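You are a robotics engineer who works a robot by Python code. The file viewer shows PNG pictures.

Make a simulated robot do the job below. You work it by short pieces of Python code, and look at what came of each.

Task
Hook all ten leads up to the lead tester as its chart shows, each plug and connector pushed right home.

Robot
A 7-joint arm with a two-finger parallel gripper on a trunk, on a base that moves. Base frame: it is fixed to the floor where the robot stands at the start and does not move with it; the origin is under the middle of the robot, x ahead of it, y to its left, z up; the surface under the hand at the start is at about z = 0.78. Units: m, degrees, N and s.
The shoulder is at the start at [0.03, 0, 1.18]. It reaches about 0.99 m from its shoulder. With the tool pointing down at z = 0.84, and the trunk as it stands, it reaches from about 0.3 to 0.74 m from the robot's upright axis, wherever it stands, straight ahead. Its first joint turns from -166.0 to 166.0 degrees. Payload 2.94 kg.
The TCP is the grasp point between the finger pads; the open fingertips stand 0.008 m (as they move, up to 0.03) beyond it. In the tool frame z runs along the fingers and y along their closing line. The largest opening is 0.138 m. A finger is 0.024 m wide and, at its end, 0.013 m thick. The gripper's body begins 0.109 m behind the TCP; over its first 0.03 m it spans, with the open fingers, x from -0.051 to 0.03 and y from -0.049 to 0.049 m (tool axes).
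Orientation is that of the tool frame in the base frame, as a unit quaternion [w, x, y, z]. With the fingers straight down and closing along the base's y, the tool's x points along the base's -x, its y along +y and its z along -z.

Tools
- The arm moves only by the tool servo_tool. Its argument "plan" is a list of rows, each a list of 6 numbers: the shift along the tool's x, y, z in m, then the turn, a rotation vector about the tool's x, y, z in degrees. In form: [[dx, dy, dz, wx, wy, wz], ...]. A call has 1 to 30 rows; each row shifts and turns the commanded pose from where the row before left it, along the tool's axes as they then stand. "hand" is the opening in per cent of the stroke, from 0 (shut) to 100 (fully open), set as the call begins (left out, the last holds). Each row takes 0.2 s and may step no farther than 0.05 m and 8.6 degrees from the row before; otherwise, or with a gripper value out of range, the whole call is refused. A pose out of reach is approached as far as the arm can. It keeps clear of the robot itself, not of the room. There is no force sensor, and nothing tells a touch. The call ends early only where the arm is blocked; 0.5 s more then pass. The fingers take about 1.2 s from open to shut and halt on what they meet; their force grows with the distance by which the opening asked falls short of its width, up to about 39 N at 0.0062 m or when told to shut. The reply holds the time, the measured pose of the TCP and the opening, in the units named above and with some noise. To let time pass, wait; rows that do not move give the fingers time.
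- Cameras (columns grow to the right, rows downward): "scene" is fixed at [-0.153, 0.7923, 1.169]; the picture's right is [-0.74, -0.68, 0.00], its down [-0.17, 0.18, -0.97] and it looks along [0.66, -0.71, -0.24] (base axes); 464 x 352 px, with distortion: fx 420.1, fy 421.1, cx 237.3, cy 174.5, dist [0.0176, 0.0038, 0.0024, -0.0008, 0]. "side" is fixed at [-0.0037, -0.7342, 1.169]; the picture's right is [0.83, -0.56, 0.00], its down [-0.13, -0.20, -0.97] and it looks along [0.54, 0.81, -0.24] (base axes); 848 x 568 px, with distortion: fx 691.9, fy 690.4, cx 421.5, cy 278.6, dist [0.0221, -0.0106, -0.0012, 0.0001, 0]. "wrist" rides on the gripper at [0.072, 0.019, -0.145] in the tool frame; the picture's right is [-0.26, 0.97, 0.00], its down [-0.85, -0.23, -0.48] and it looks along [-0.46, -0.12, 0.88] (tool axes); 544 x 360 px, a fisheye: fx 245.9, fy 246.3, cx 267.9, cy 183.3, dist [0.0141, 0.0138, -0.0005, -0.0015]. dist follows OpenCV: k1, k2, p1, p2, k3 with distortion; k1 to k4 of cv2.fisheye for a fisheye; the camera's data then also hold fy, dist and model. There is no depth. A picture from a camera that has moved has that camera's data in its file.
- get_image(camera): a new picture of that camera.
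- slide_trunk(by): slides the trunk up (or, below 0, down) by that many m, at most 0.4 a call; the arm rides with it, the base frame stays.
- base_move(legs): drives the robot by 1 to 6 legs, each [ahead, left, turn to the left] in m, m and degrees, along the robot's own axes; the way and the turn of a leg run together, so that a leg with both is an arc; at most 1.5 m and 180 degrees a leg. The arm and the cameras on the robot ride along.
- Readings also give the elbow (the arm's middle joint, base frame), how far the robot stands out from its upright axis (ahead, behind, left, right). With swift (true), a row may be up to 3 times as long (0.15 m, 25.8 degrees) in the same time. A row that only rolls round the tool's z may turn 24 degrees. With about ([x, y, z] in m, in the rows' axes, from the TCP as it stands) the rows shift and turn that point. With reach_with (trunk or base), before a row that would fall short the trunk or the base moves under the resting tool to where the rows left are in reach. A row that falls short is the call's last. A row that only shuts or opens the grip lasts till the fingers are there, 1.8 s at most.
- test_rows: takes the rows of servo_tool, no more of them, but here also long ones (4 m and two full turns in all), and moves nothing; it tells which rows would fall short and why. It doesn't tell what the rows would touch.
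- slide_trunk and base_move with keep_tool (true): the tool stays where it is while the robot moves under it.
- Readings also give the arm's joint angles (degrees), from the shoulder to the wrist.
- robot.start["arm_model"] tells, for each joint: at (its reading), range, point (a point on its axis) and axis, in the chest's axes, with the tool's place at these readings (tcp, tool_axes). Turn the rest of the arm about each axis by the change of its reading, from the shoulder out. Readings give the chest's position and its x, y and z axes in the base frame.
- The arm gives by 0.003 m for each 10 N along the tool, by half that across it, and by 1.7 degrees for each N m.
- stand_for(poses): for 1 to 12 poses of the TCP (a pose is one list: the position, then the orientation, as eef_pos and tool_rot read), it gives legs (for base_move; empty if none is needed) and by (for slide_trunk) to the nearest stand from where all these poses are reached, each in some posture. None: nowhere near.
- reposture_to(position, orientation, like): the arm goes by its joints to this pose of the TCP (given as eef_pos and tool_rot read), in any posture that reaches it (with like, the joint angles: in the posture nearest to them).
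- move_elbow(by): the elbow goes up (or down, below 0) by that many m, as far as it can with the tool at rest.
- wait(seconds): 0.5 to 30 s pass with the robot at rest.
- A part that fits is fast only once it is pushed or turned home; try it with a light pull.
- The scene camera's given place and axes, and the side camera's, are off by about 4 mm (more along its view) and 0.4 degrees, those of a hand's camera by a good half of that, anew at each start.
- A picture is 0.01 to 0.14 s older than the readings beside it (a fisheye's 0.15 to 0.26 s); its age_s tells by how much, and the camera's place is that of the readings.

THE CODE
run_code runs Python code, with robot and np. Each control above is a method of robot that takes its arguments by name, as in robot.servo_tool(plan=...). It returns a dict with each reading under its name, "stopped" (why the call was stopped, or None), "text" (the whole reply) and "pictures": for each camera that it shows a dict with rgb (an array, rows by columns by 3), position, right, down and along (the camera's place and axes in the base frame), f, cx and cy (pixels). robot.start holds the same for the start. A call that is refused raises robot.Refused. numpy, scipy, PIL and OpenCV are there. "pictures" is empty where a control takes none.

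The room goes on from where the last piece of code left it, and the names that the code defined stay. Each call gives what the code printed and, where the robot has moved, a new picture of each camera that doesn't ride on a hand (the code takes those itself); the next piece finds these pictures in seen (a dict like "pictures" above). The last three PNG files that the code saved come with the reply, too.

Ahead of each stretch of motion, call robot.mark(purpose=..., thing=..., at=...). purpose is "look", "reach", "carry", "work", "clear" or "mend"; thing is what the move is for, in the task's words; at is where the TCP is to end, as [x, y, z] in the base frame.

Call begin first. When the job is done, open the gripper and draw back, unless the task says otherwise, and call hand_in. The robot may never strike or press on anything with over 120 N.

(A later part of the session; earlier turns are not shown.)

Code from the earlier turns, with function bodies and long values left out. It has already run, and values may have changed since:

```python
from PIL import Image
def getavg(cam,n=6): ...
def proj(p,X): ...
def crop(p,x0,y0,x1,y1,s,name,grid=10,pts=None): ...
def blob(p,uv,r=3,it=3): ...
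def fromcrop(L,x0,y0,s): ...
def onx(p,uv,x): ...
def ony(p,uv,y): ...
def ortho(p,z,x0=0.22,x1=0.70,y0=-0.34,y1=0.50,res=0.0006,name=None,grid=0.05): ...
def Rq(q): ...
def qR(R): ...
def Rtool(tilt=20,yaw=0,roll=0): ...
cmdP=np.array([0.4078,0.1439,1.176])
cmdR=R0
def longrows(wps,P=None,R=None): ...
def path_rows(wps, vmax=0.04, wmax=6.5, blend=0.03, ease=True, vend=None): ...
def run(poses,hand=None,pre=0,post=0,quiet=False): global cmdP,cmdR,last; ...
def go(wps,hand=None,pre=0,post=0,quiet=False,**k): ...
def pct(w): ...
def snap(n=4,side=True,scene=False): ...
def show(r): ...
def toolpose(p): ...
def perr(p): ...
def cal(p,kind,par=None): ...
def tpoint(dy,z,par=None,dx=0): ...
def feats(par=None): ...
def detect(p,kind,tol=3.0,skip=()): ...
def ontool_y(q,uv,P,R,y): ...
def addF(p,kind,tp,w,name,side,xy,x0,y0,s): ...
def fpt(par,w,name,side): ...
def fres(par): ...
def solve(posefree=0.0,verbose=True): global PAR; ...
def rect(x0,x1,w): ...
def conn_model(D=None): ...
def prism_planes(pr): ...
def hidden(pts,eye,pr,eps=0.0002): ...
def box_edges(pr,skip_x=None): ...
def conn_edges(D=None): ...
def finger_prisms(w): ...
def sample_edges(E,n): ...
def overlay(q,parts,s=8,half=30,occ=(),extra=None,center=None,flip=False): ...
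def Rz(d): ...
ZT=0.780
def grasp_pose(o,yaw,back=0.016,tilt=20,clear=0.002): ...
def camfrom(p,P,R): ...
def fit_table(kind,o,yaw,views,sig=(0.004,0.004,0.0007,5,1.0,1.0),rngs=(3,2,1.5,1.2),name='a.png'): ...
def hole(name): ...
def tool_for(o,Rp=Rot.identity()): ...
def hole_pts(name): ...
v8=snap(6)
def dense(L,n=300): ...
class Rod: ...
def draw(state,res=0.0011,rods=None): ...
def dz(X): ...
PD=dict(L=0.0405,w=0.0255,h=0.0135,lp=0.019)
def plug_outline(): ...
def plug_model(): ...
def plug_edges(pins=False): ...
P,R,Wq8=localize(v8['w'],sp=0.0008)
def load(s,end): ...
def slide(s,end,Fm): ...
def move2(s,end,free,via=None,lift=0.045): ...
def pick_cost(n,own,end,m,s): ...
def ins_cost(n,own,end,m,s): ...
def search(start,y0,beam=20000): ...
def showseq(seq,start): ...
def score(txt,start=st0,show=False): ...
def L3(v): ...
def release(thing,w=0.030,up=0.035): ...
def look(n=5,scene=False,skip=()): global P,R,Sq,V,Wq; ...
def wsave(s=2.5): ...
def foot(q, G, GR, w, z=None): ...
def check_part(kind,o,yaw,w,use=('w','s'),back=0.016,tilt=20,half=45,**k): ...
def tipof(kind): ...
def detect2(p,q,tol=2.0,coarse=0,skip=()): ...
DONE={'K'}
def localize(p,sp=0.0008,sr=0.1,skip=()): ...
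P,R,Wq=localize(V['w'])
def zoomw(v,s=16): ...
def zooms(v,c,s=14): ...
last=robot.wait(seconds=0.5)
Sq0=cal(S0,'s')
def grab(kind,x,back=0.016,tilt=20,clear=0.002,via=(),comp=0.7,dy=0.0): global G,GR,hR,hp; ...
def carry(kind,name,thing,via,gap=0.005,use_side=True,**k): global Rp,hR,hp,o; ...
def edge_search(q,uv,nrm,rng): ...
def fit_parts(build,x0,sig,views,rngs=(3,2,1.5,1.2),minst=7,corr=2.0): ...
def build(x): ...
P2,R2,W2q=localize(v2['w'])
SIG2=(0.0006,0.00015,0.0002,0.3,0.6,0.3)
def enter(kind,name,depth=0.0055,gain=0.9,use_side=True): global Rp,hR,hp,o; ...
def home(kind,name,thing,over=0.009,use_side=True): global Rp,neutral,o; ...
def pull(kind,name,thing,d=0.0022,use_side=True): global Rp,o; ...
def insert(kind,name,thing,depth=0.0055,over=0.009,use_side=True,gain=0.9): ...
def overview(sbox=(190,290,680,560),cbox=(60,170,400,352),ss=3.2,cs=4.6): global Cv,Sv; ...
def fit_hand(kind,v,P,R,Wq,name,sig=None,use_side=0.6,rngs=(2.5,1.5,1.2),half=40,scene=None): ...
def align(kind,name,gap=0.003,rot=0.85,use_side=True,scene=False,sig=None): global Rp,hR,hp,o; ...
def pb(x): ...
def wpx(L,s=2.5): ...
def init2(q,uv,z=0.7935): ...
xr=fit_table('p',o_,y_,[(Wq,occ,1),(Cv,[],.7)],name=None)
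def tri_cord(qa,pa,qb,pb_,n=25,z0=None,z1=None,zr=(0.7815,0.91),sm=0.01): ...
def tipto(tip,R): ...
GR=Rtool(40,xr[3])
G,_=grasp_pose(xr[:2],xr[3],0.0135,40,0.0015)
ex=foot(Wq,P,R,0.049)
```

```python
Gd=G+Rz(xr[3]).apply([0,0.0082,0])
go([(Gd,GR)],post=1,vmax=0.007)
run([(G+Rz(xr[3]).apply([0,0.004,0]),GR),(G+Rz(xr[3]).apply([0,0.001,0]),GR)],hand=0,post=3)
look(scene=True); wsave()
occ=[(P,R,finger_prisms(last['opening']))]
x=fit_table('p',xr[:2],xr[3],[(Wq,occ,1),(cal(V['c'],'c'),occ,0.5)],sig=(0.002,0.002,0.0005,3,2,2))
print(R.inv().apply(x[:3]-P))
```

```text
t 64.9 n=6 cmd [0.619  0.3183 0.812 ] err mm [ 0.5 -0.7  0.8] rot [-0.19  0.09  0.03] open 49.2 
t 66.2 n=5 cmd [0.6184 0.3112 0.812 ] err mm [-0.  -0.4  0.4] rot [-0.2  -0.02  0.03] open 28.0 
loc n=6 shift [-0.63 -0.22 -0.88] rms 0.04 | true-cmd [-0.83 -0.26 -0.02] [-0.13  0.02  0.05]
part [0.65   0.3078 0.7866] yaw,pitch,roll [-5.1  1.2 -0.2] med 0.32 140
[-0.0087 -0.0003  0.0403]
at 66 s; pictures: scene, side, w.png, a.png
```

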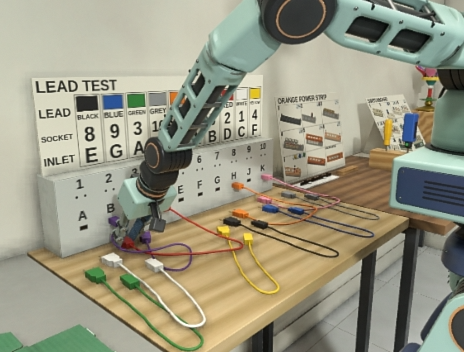

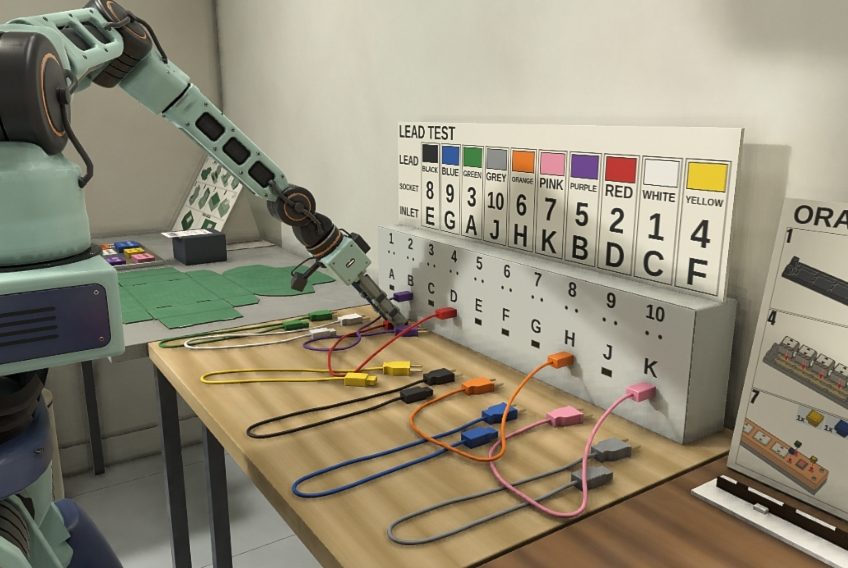

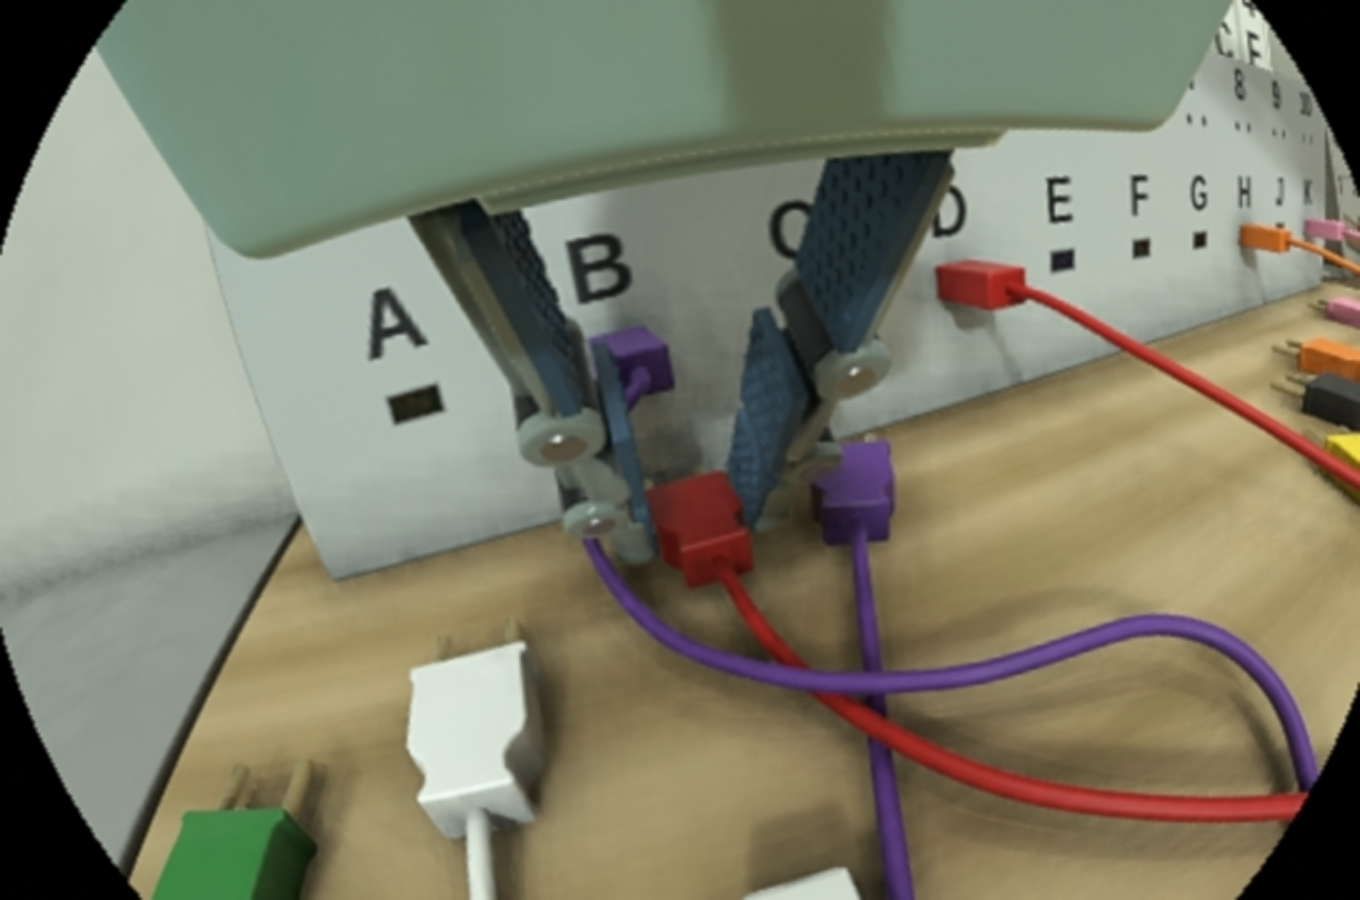

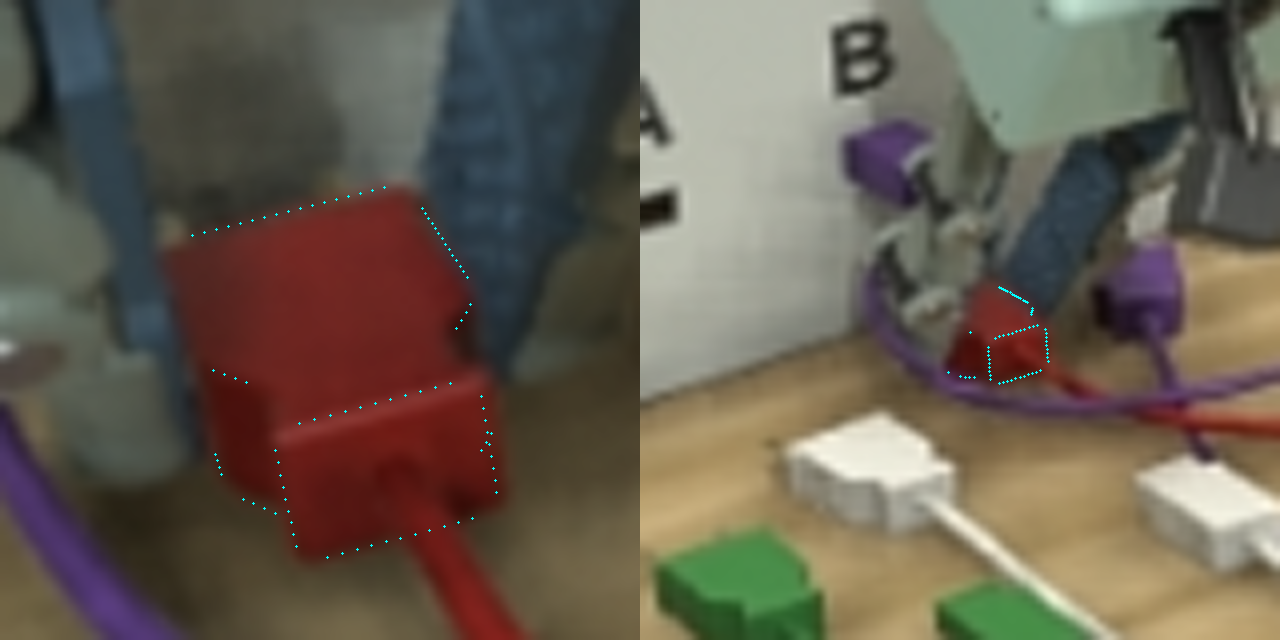

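```python
hp=R.inv().apply(np.array([0.650,0.3078,ZT+0.0066])-P); hp[1]=0; hR=Rtool(40).inv()
carry('p',2,'red plug to socket 2',lambda Tp,TR:[(cmdP+[-0.016,-0.003,0.016],cmdR),(cmdP+[-0.042,-0.022,0.05],cmdR),(Tp+[-0.032,-0.008,-0.01],TR)],vmax=0.028,blend=0.02,gap=0.006)
Cv=cal(getavg('scene',8),'c')
o,Rp=fit_hand('p',V,P,R,Wq,2,scene=Cv,sig=(0.0015,0.0002,0.0005,0.5,1.5,0.5))
```

```text
t 68.6 n=12 cmd [0.6127 0.3168 0.9295] err mm [-0.2 -1.1 -0. ] rot [0.   0.23 0.  ] open 28.0 
loc n=19 shift [-0.7  -0.48 -1.  ] rms 0.16 | true-cmd [-0.8  -1.12 -0.45] [-0.09  0.23  0.  ]
  inhand change [ 0.34  0.02 -0.16] [-0.    1.21 -0.08] med 0.28 135 | tip-hole [-6.56 -1.14 -1.38] ypr [-0.    1.44 -0.18] | rigid [-6.9  -1.15 -0.65]
  inhand change [ 0.4   0.02 -0.31] [ 0.    1.47 -0.14] med 0.21 198 | tip-hole [-6.51 -1.13 -1.65] ypr [ 0.    1.69 -0.24] | rigid [-6.9  -1.15 -0.65]
at 69 s; pictures: scene, side, w.png, a.png
```

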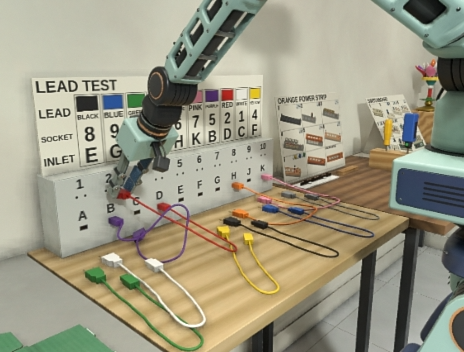

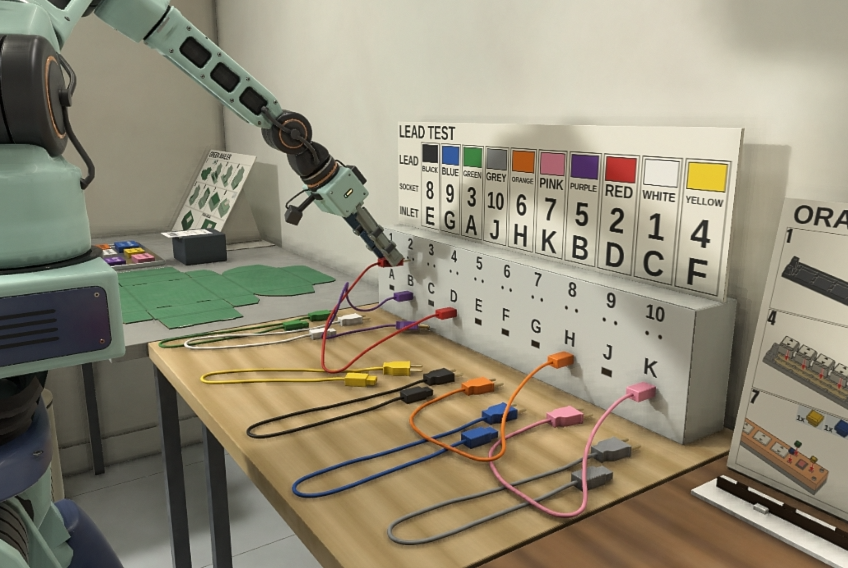

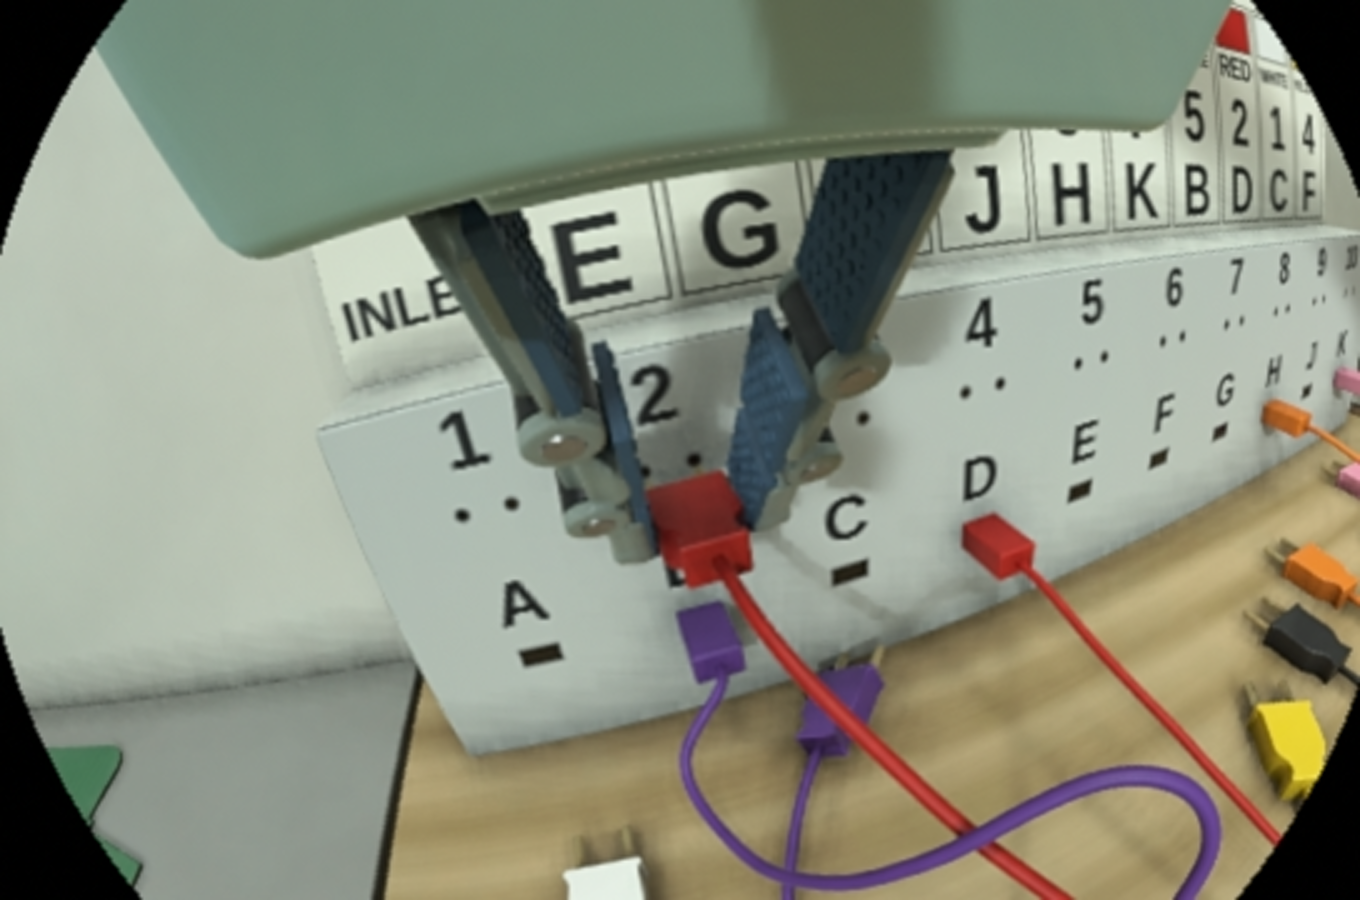

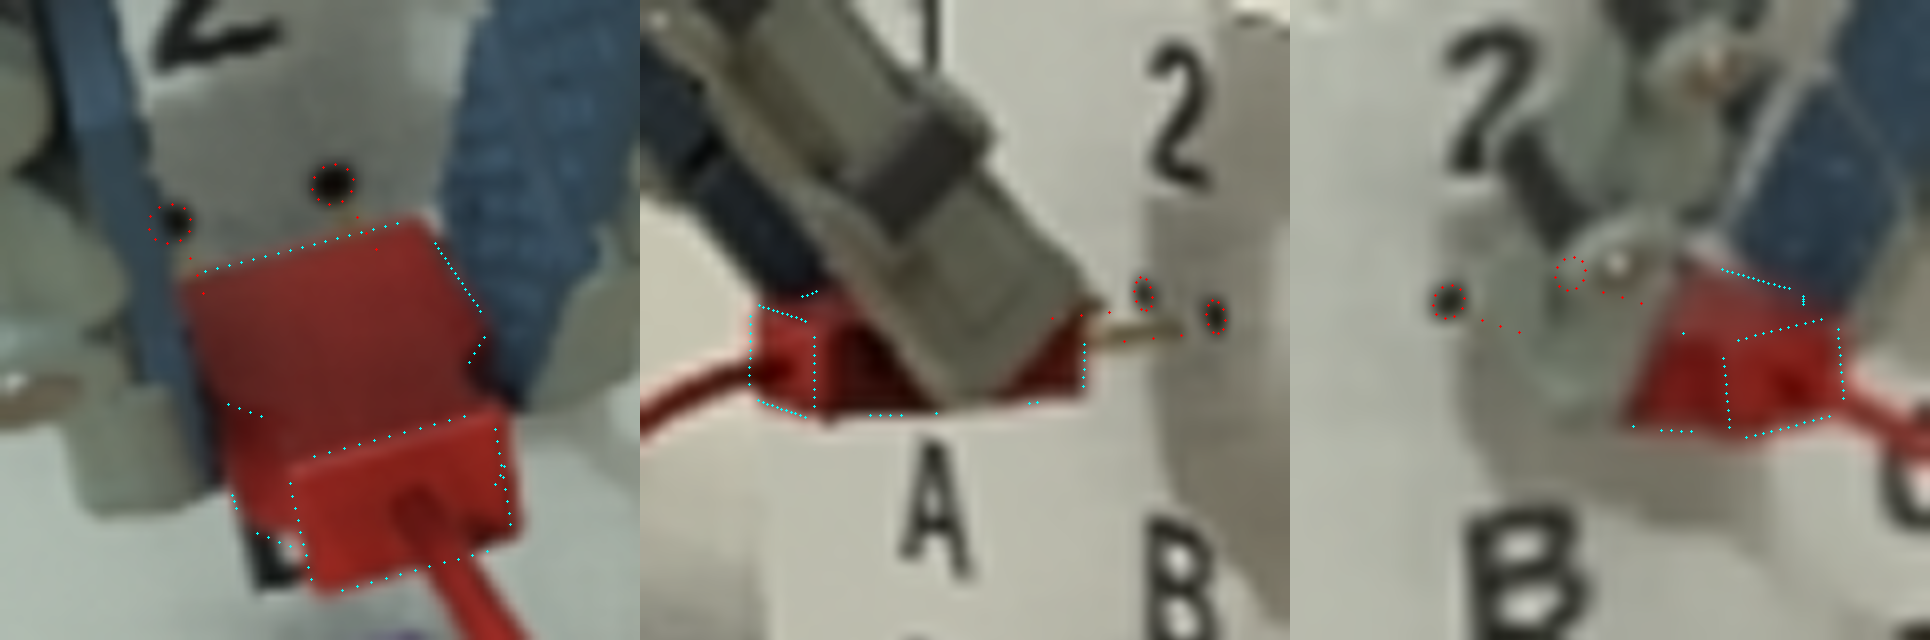

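```python
def plug_edges(D=None):
    D=PD if D is None else D
    h=D['h']/2; E=[]; L=D['L']; w=D['w']/2; wr=D.get('wr',0.0176)/2; wf=D.get('wf',0.028)/2
    for z in (h,-h):
        E.append((np.array([0,-wf,z]),np.array([0,wf,z]))); E.append((np.array([-L,-wr,z]),np.array([-L,wr,z])))
        for s in (1,-1): E.append((np.array([-0.005,s*w,z]),np.array([-0.024,s*w,z])))
    for s in (1,-1):
        E.append((np.array([0,s*wf,-h]),np.array([0,s*wf,h]))); E.append((np.array([-L,s*wr,-h]),np.array([-L,s*wr,h])))
    return E
def plug_model(D=None):
    D=PD if D is None else D
    h=D['h']/2; w=D['w']/2
    return [(rect(-0.002,0,D.get('wf',0.028)),-h,h),(np.array([[-0.033,-0.008],[-0.025,-w],[0,-w],[0,w],[-0.025,w],[-0.033,0.008]]),-h,h),(rect(-D['L'],-0.03,D.get('wr',0.0176)-0.0005),-h,h)]
S8=cal(v8['s'],'s')
def build(x):
    D=dict(L=x[0],w=x[1],h=x[2],wr=x[3],wf=x[4]); E=plug_edges(D); M=plug_model(D)
    return [(np.array([x[6],x[7],x[5]+D['h']/2]),Rz(x[8]),E,M)]
x_,sd,med,n=fit_parts(build,[0.04,0.0255,0.0135,0.0176,0.028,0.7797,0.6204,-0.1568,-6.6],[.002]*8+[3],[(Wq8,[],1),(S8,[],1)],rngs=(2,1.5,1.2))
print('pink',np.round(x_[:6]*1000,2),np.round(sd[:6]*1000,2),med); xk=x_; ims=[overlay(Wq8,build(x_),8,40,flip=True,extra=build(x_)[0][0]+Rz(x_[8]).apply([[t,s*.0095,0] for t in (.01,.015,.019) for s in (1,-1)])),overlay(S8,build(x_),10,32,extra=build(x_)[0][0]+Rz(x_[8]).apply([[t,s*.0095,0] for t in (.01,.015,.019) for s in (1,-1)]))]
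x_,sd,med,n=fit_parts(build,[0.04,0.0255,0.0135,0.0176,0.028,0.7797,0.556,-0.101,0],[.002]*8+[3],[(W2q,[],1),(Sq0,[],1)],rngs=(3,2,1.5,1.2))
print('blue',np.round(x_[:6]*1000,2),np.round(sd[:6]*1000,2),med); ims.append(overlay(W2q,build(x_),8,40,flip=True,extra=build(x_)[0][0]+Rz(x_[8]).apply([[t,s*.0095,0] for t in (.01,.015,.019) for s in (1,-1)])))
Image.fromarray(np.hstack(ims)).save('b.png')
S_=getavg('side',16); Sq=cal(S_,'s')
u=proj(Sq,hole(2))[0].astype(int); crop(Sq,u[0]-30,u[1]-12,u[0]+10,u[1]+14,36,'c.png',5,pts=proj(Sq,[hole(2)+[0,.0095,0],hole(2)-[0,.0095,0]]+[hole(2)+[-t,-.0095,0] for t in (.005,.01,.015,.02,.025)]))
```

```text
pink [ 40.57  25.85  13.38  18.45  27.47 779.4 ] [0.2  0.22 0.34 0.77 0.73 0.3 ] 0.1525467521291268
blue [ 40.37  25.49  12.95  18.8   28.12 779.78] [0.27 0.24 0.27 0.38 0.56 0.28] 0.12629712787835112
at 69 s; pictures: b.png, c.png
```

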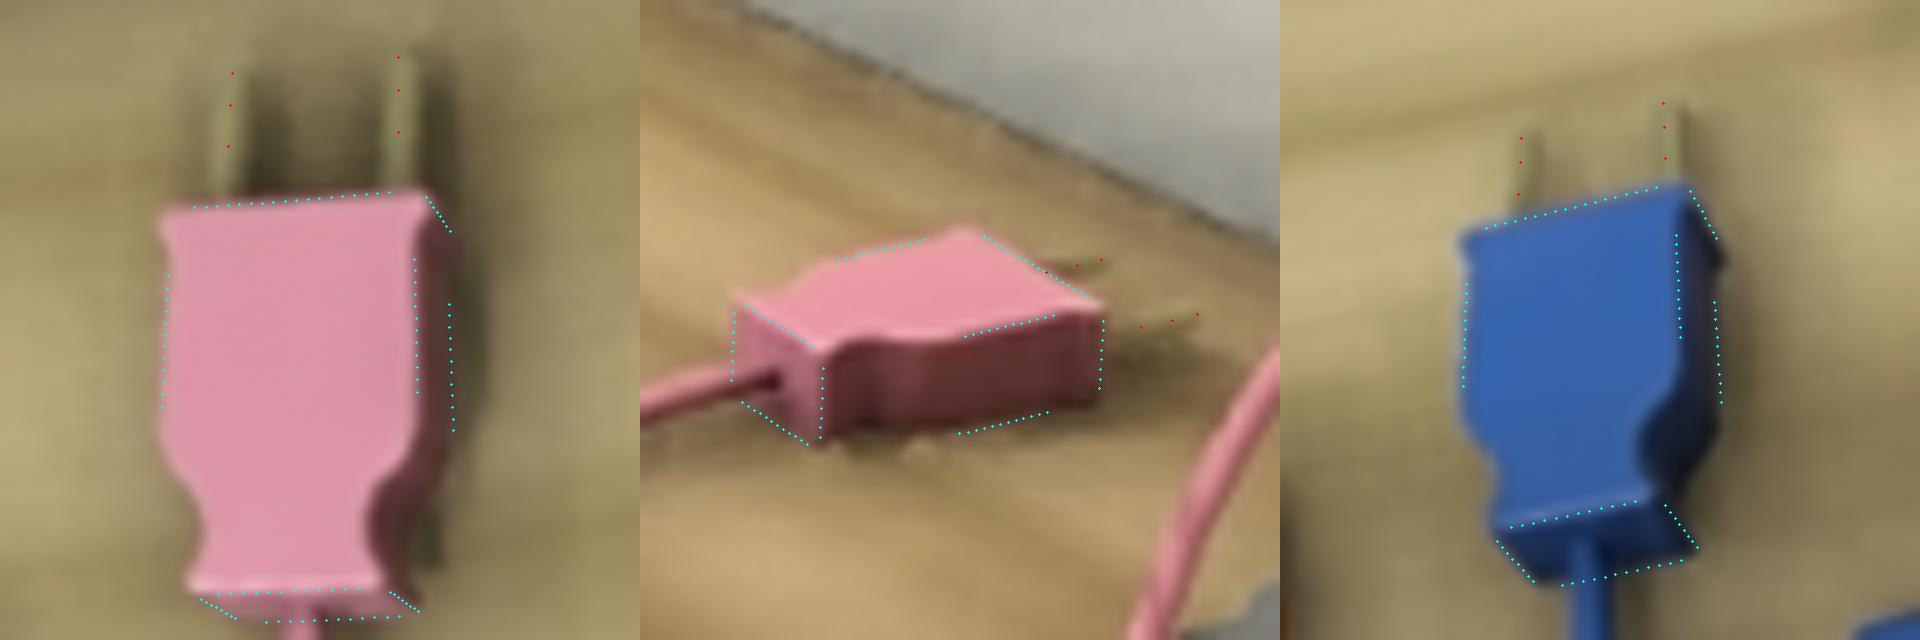

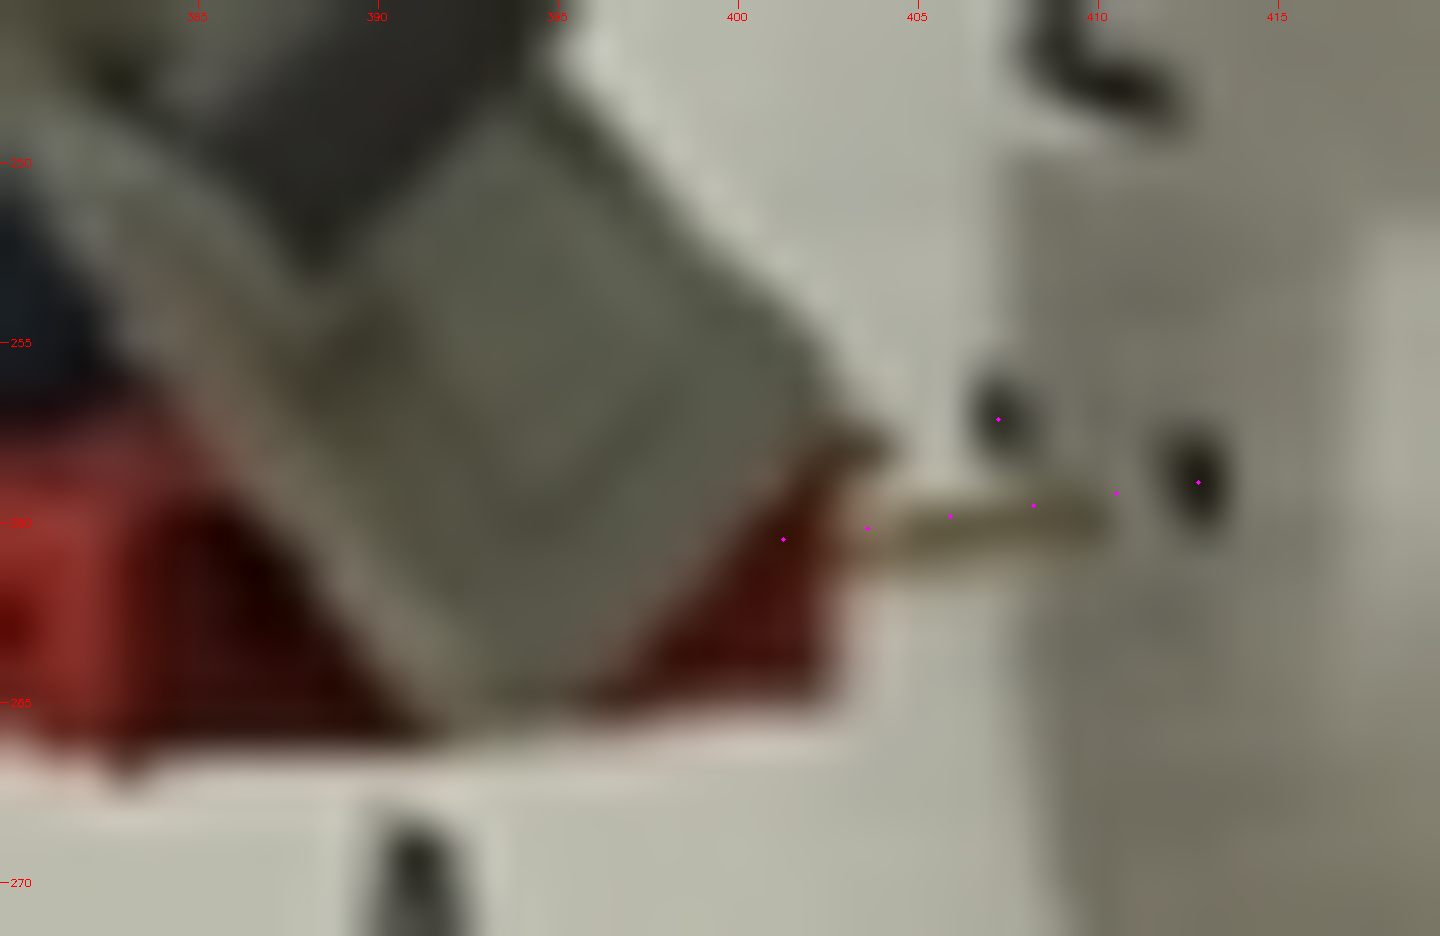

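```python
PD.update(L=0.0404,w=0.0257,h=0.0132,wr=0.0186,wf=0.028)
o=P+R.apply(hp)+[0.0003,0,0]; Rp=R*hR
robot.mark(purpose='work',thing='push the red plug into socket 2',at=L3(tool_for(hole(2))[0]))
def enter(kind,name,depth=0.0055,gain=0.9,use_side=True,off=None):
    global o,Rp,hp,hR
    off=(np.array([0,0.00015,-0.0004]) if kind=='c' else np.array([0,0.0001,0.0])) if off is None else np.array(off)
    hp=R.inv().apply(o-P); hR=R.inv()*Rp
    e=tipof(kind)-hole(name)-off; p0=cmdP-np.array([0,e[1],e[2]])*gain; D=depth-e[0]
    x1=max(-e[0]-0.004,0.0003); xs=[x1,max(x1+0.0003,-e[0]-0.0015)]; n=int(np.ceil((D-xs[-1])/0.003)); xs+=list(np.linspace(xs[-1],D,n+1)[1:])
    run([(p0+[d_,0,0],cmdR) for d_ in xs],post=3)
    look(4); o,Rp=fit_hand(kind,V,P,R,Wq,name,use_side=use_side,sig=SIG2)
    return (tipof(kind)-hole(name))[0]
enter('p',2,depth=0.005)
```

```text
t 70.3 n=8 cmd [0.6243 0.3179 0.9301] err mm [ 0.1 -2.7  0.3] rot [-0.14  0.38 -0.29] open 28.0 
loc n=17 shift [-1.77  0.22 -0.88] rms 0.11 | true-cmd [-1.4  -1.82  0.23] [-0.24  0.3  -0.24]
  inhand change [ 0.15 -0.12  0.06] [ 0.28  0.63 -0.01] med 0.43 109 | tip-hole [ 4.51 -1.    0.31] ypr [ 0.04  0.94 -0.25] | rigid [ 4.36 -1.    0.55]
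at 70 s; pictures: scene, side, a.png
```

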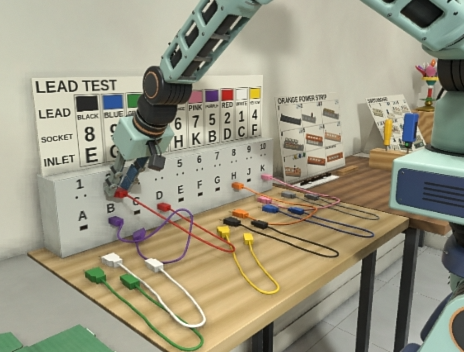

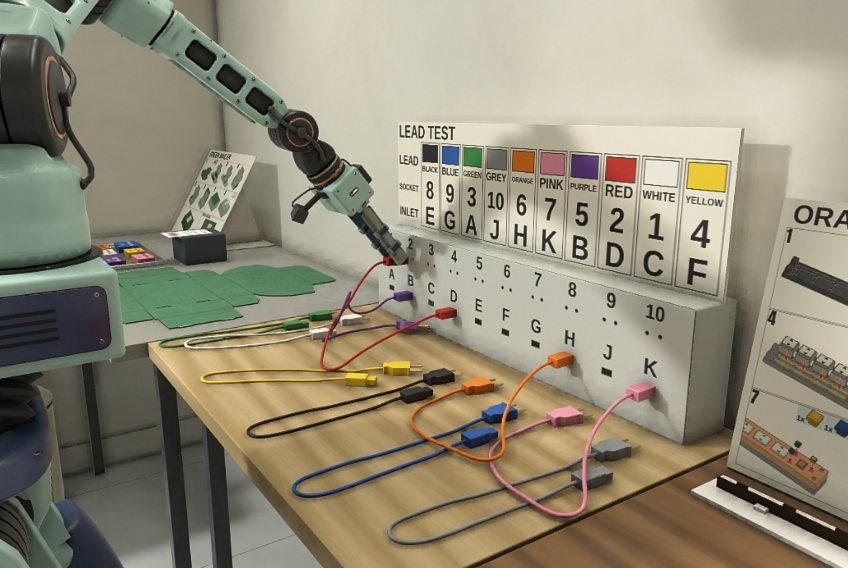

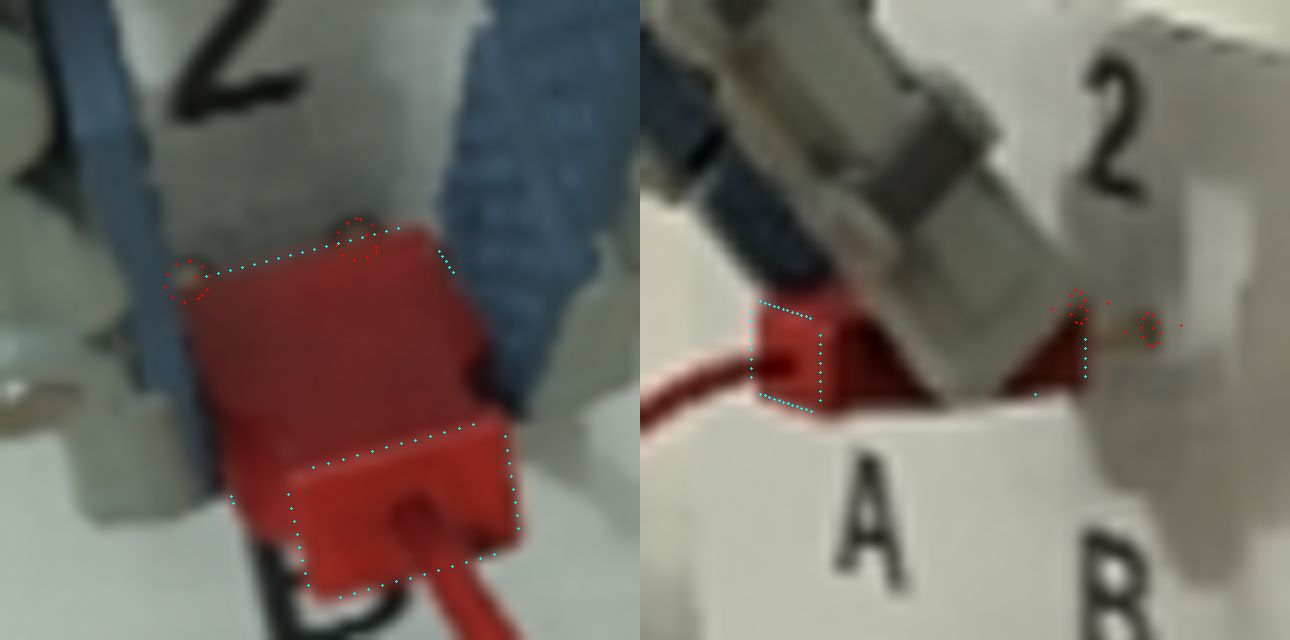

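```python
g=home('p',2,'red plug',over=0.009)
```

```text
t 72.0 n=8 cmd [0.6464 0.3179 0.9301] err mm [-8.9 -0.1  1.1] rot [-0.24  0.99 -0.33] open 28.0 
loc n=17 shift [-0.88  0.09 -0.4 ] rms 0.11 | true-cmd [-9.24 -1.34  0.45] [-0.24  1.03 -0.28]
  inhand change [ 0.1  -0.06  0.04] [ 0.17  0.37 -0.03] med 0.40 95 | tip-hole [18.39 -0.56 -0.03] ypr [-0.11  1.4  -0.27] | rigid [18.3  -0.58  0.11]
pressed: gap 0.60
at 72 s; pictures: scene, side, a.png
```

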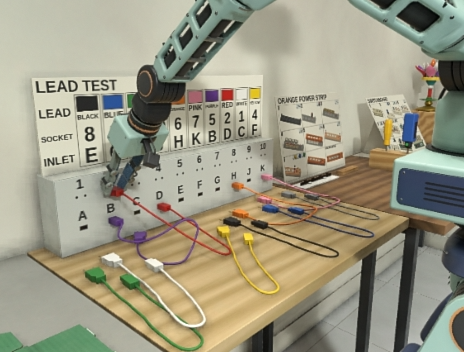

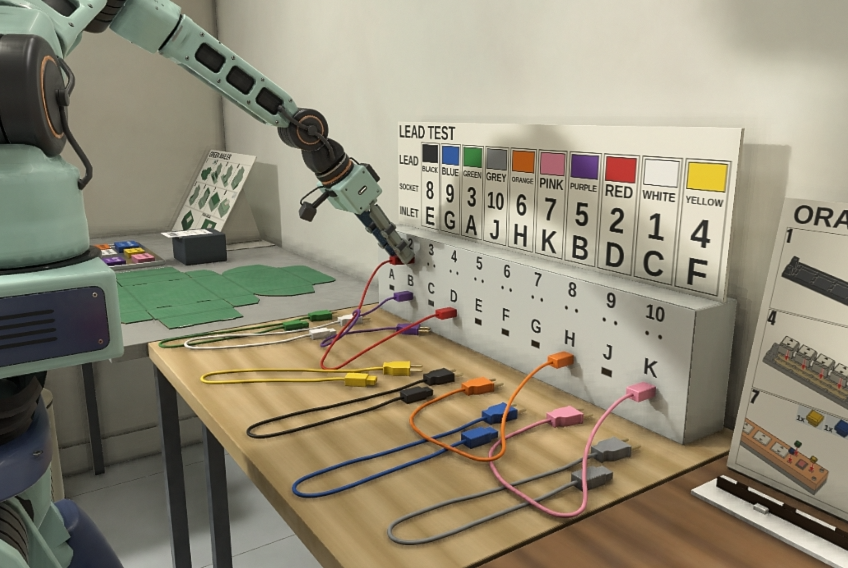

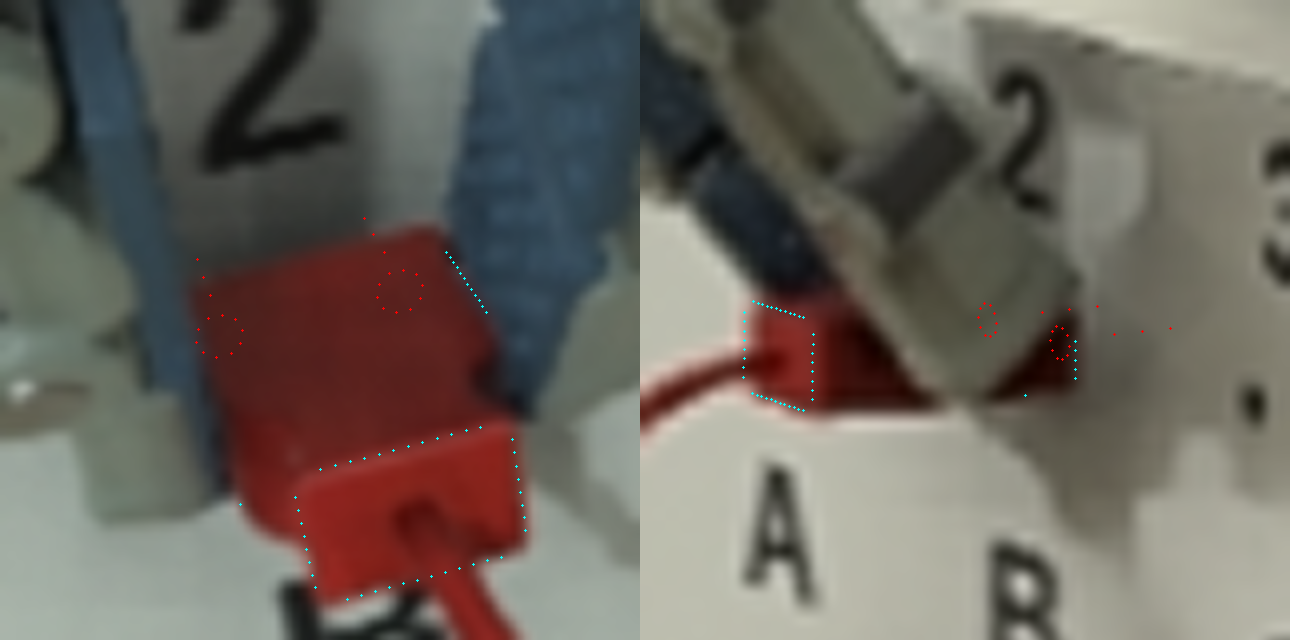

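```python
xa=(P+R.apply(hp))[0]
run([(cmdP+[0.0025,0,0],cmdR)],post=3); look(5); o,Rp=fit_hand('p',V,P,R,Wq,2,sig=SIG2)
print('advanced',((P+R.apply(hp))[0]-xa)*1000,'gap',(hole(2)[0]-o[0])*1000)
if (P+R.apply(hp))[0]-xa<0.0005:
    pull('p',2,'red plug'); DONE.add(2)
wsave(); overview((270,250,480,410),(90,180,290,290),7.5,8)
```

```text
t 72.9 n=4 cmd [0.6489 0.3179 0.9301] err mm [-11.2   0.    1.1] rot [-0.14  1.1  -0.29] open 27.5 
loc n=17 shift [-0.36 -0.46  0.21] rms 0.10 | true-cmd [-11.51  -1.15   0.53] [-0.22  1.22 -0.26]
  inhand change [ 0.06 -0.07  0.03] [ 0.17  0.3  -0.03] med 0.36 80 | tip-hole [18.5  -0.35 -0.08] ypr [-0.1   1.51 -0.25] | rigid [18.44 -0.36  0.03]
advanced 0.14841344630645015 gap 0.49160643216694666
t 74.2 n=6 cmd [0.6352 0.3179 0.9301] err mm [ 2.7 -0.4 -0.1] rot [-0.07 -0.13 -0.15] open 27.5 
loc n=17 shift [-1.06 -1.5  -0.26] rms 0.15 | true-cmd [ 1.72 -1.27 -0.41] [-0.11  0.06 -0.16]
  inhand change [ 0.01 -0.06  0.03] [ 0.14  0.33 -0.02] med 0.37 76 | tip-hole [18.5  -0.33 -0.  ] ypr [-0.02  0.39 -0.13] | rigid [18.49 -0.33  0.12]
pulled: gap 0.50 moved back 0.48
at 74 s; pictures: scene, side, w.png, b.png, c.png
```

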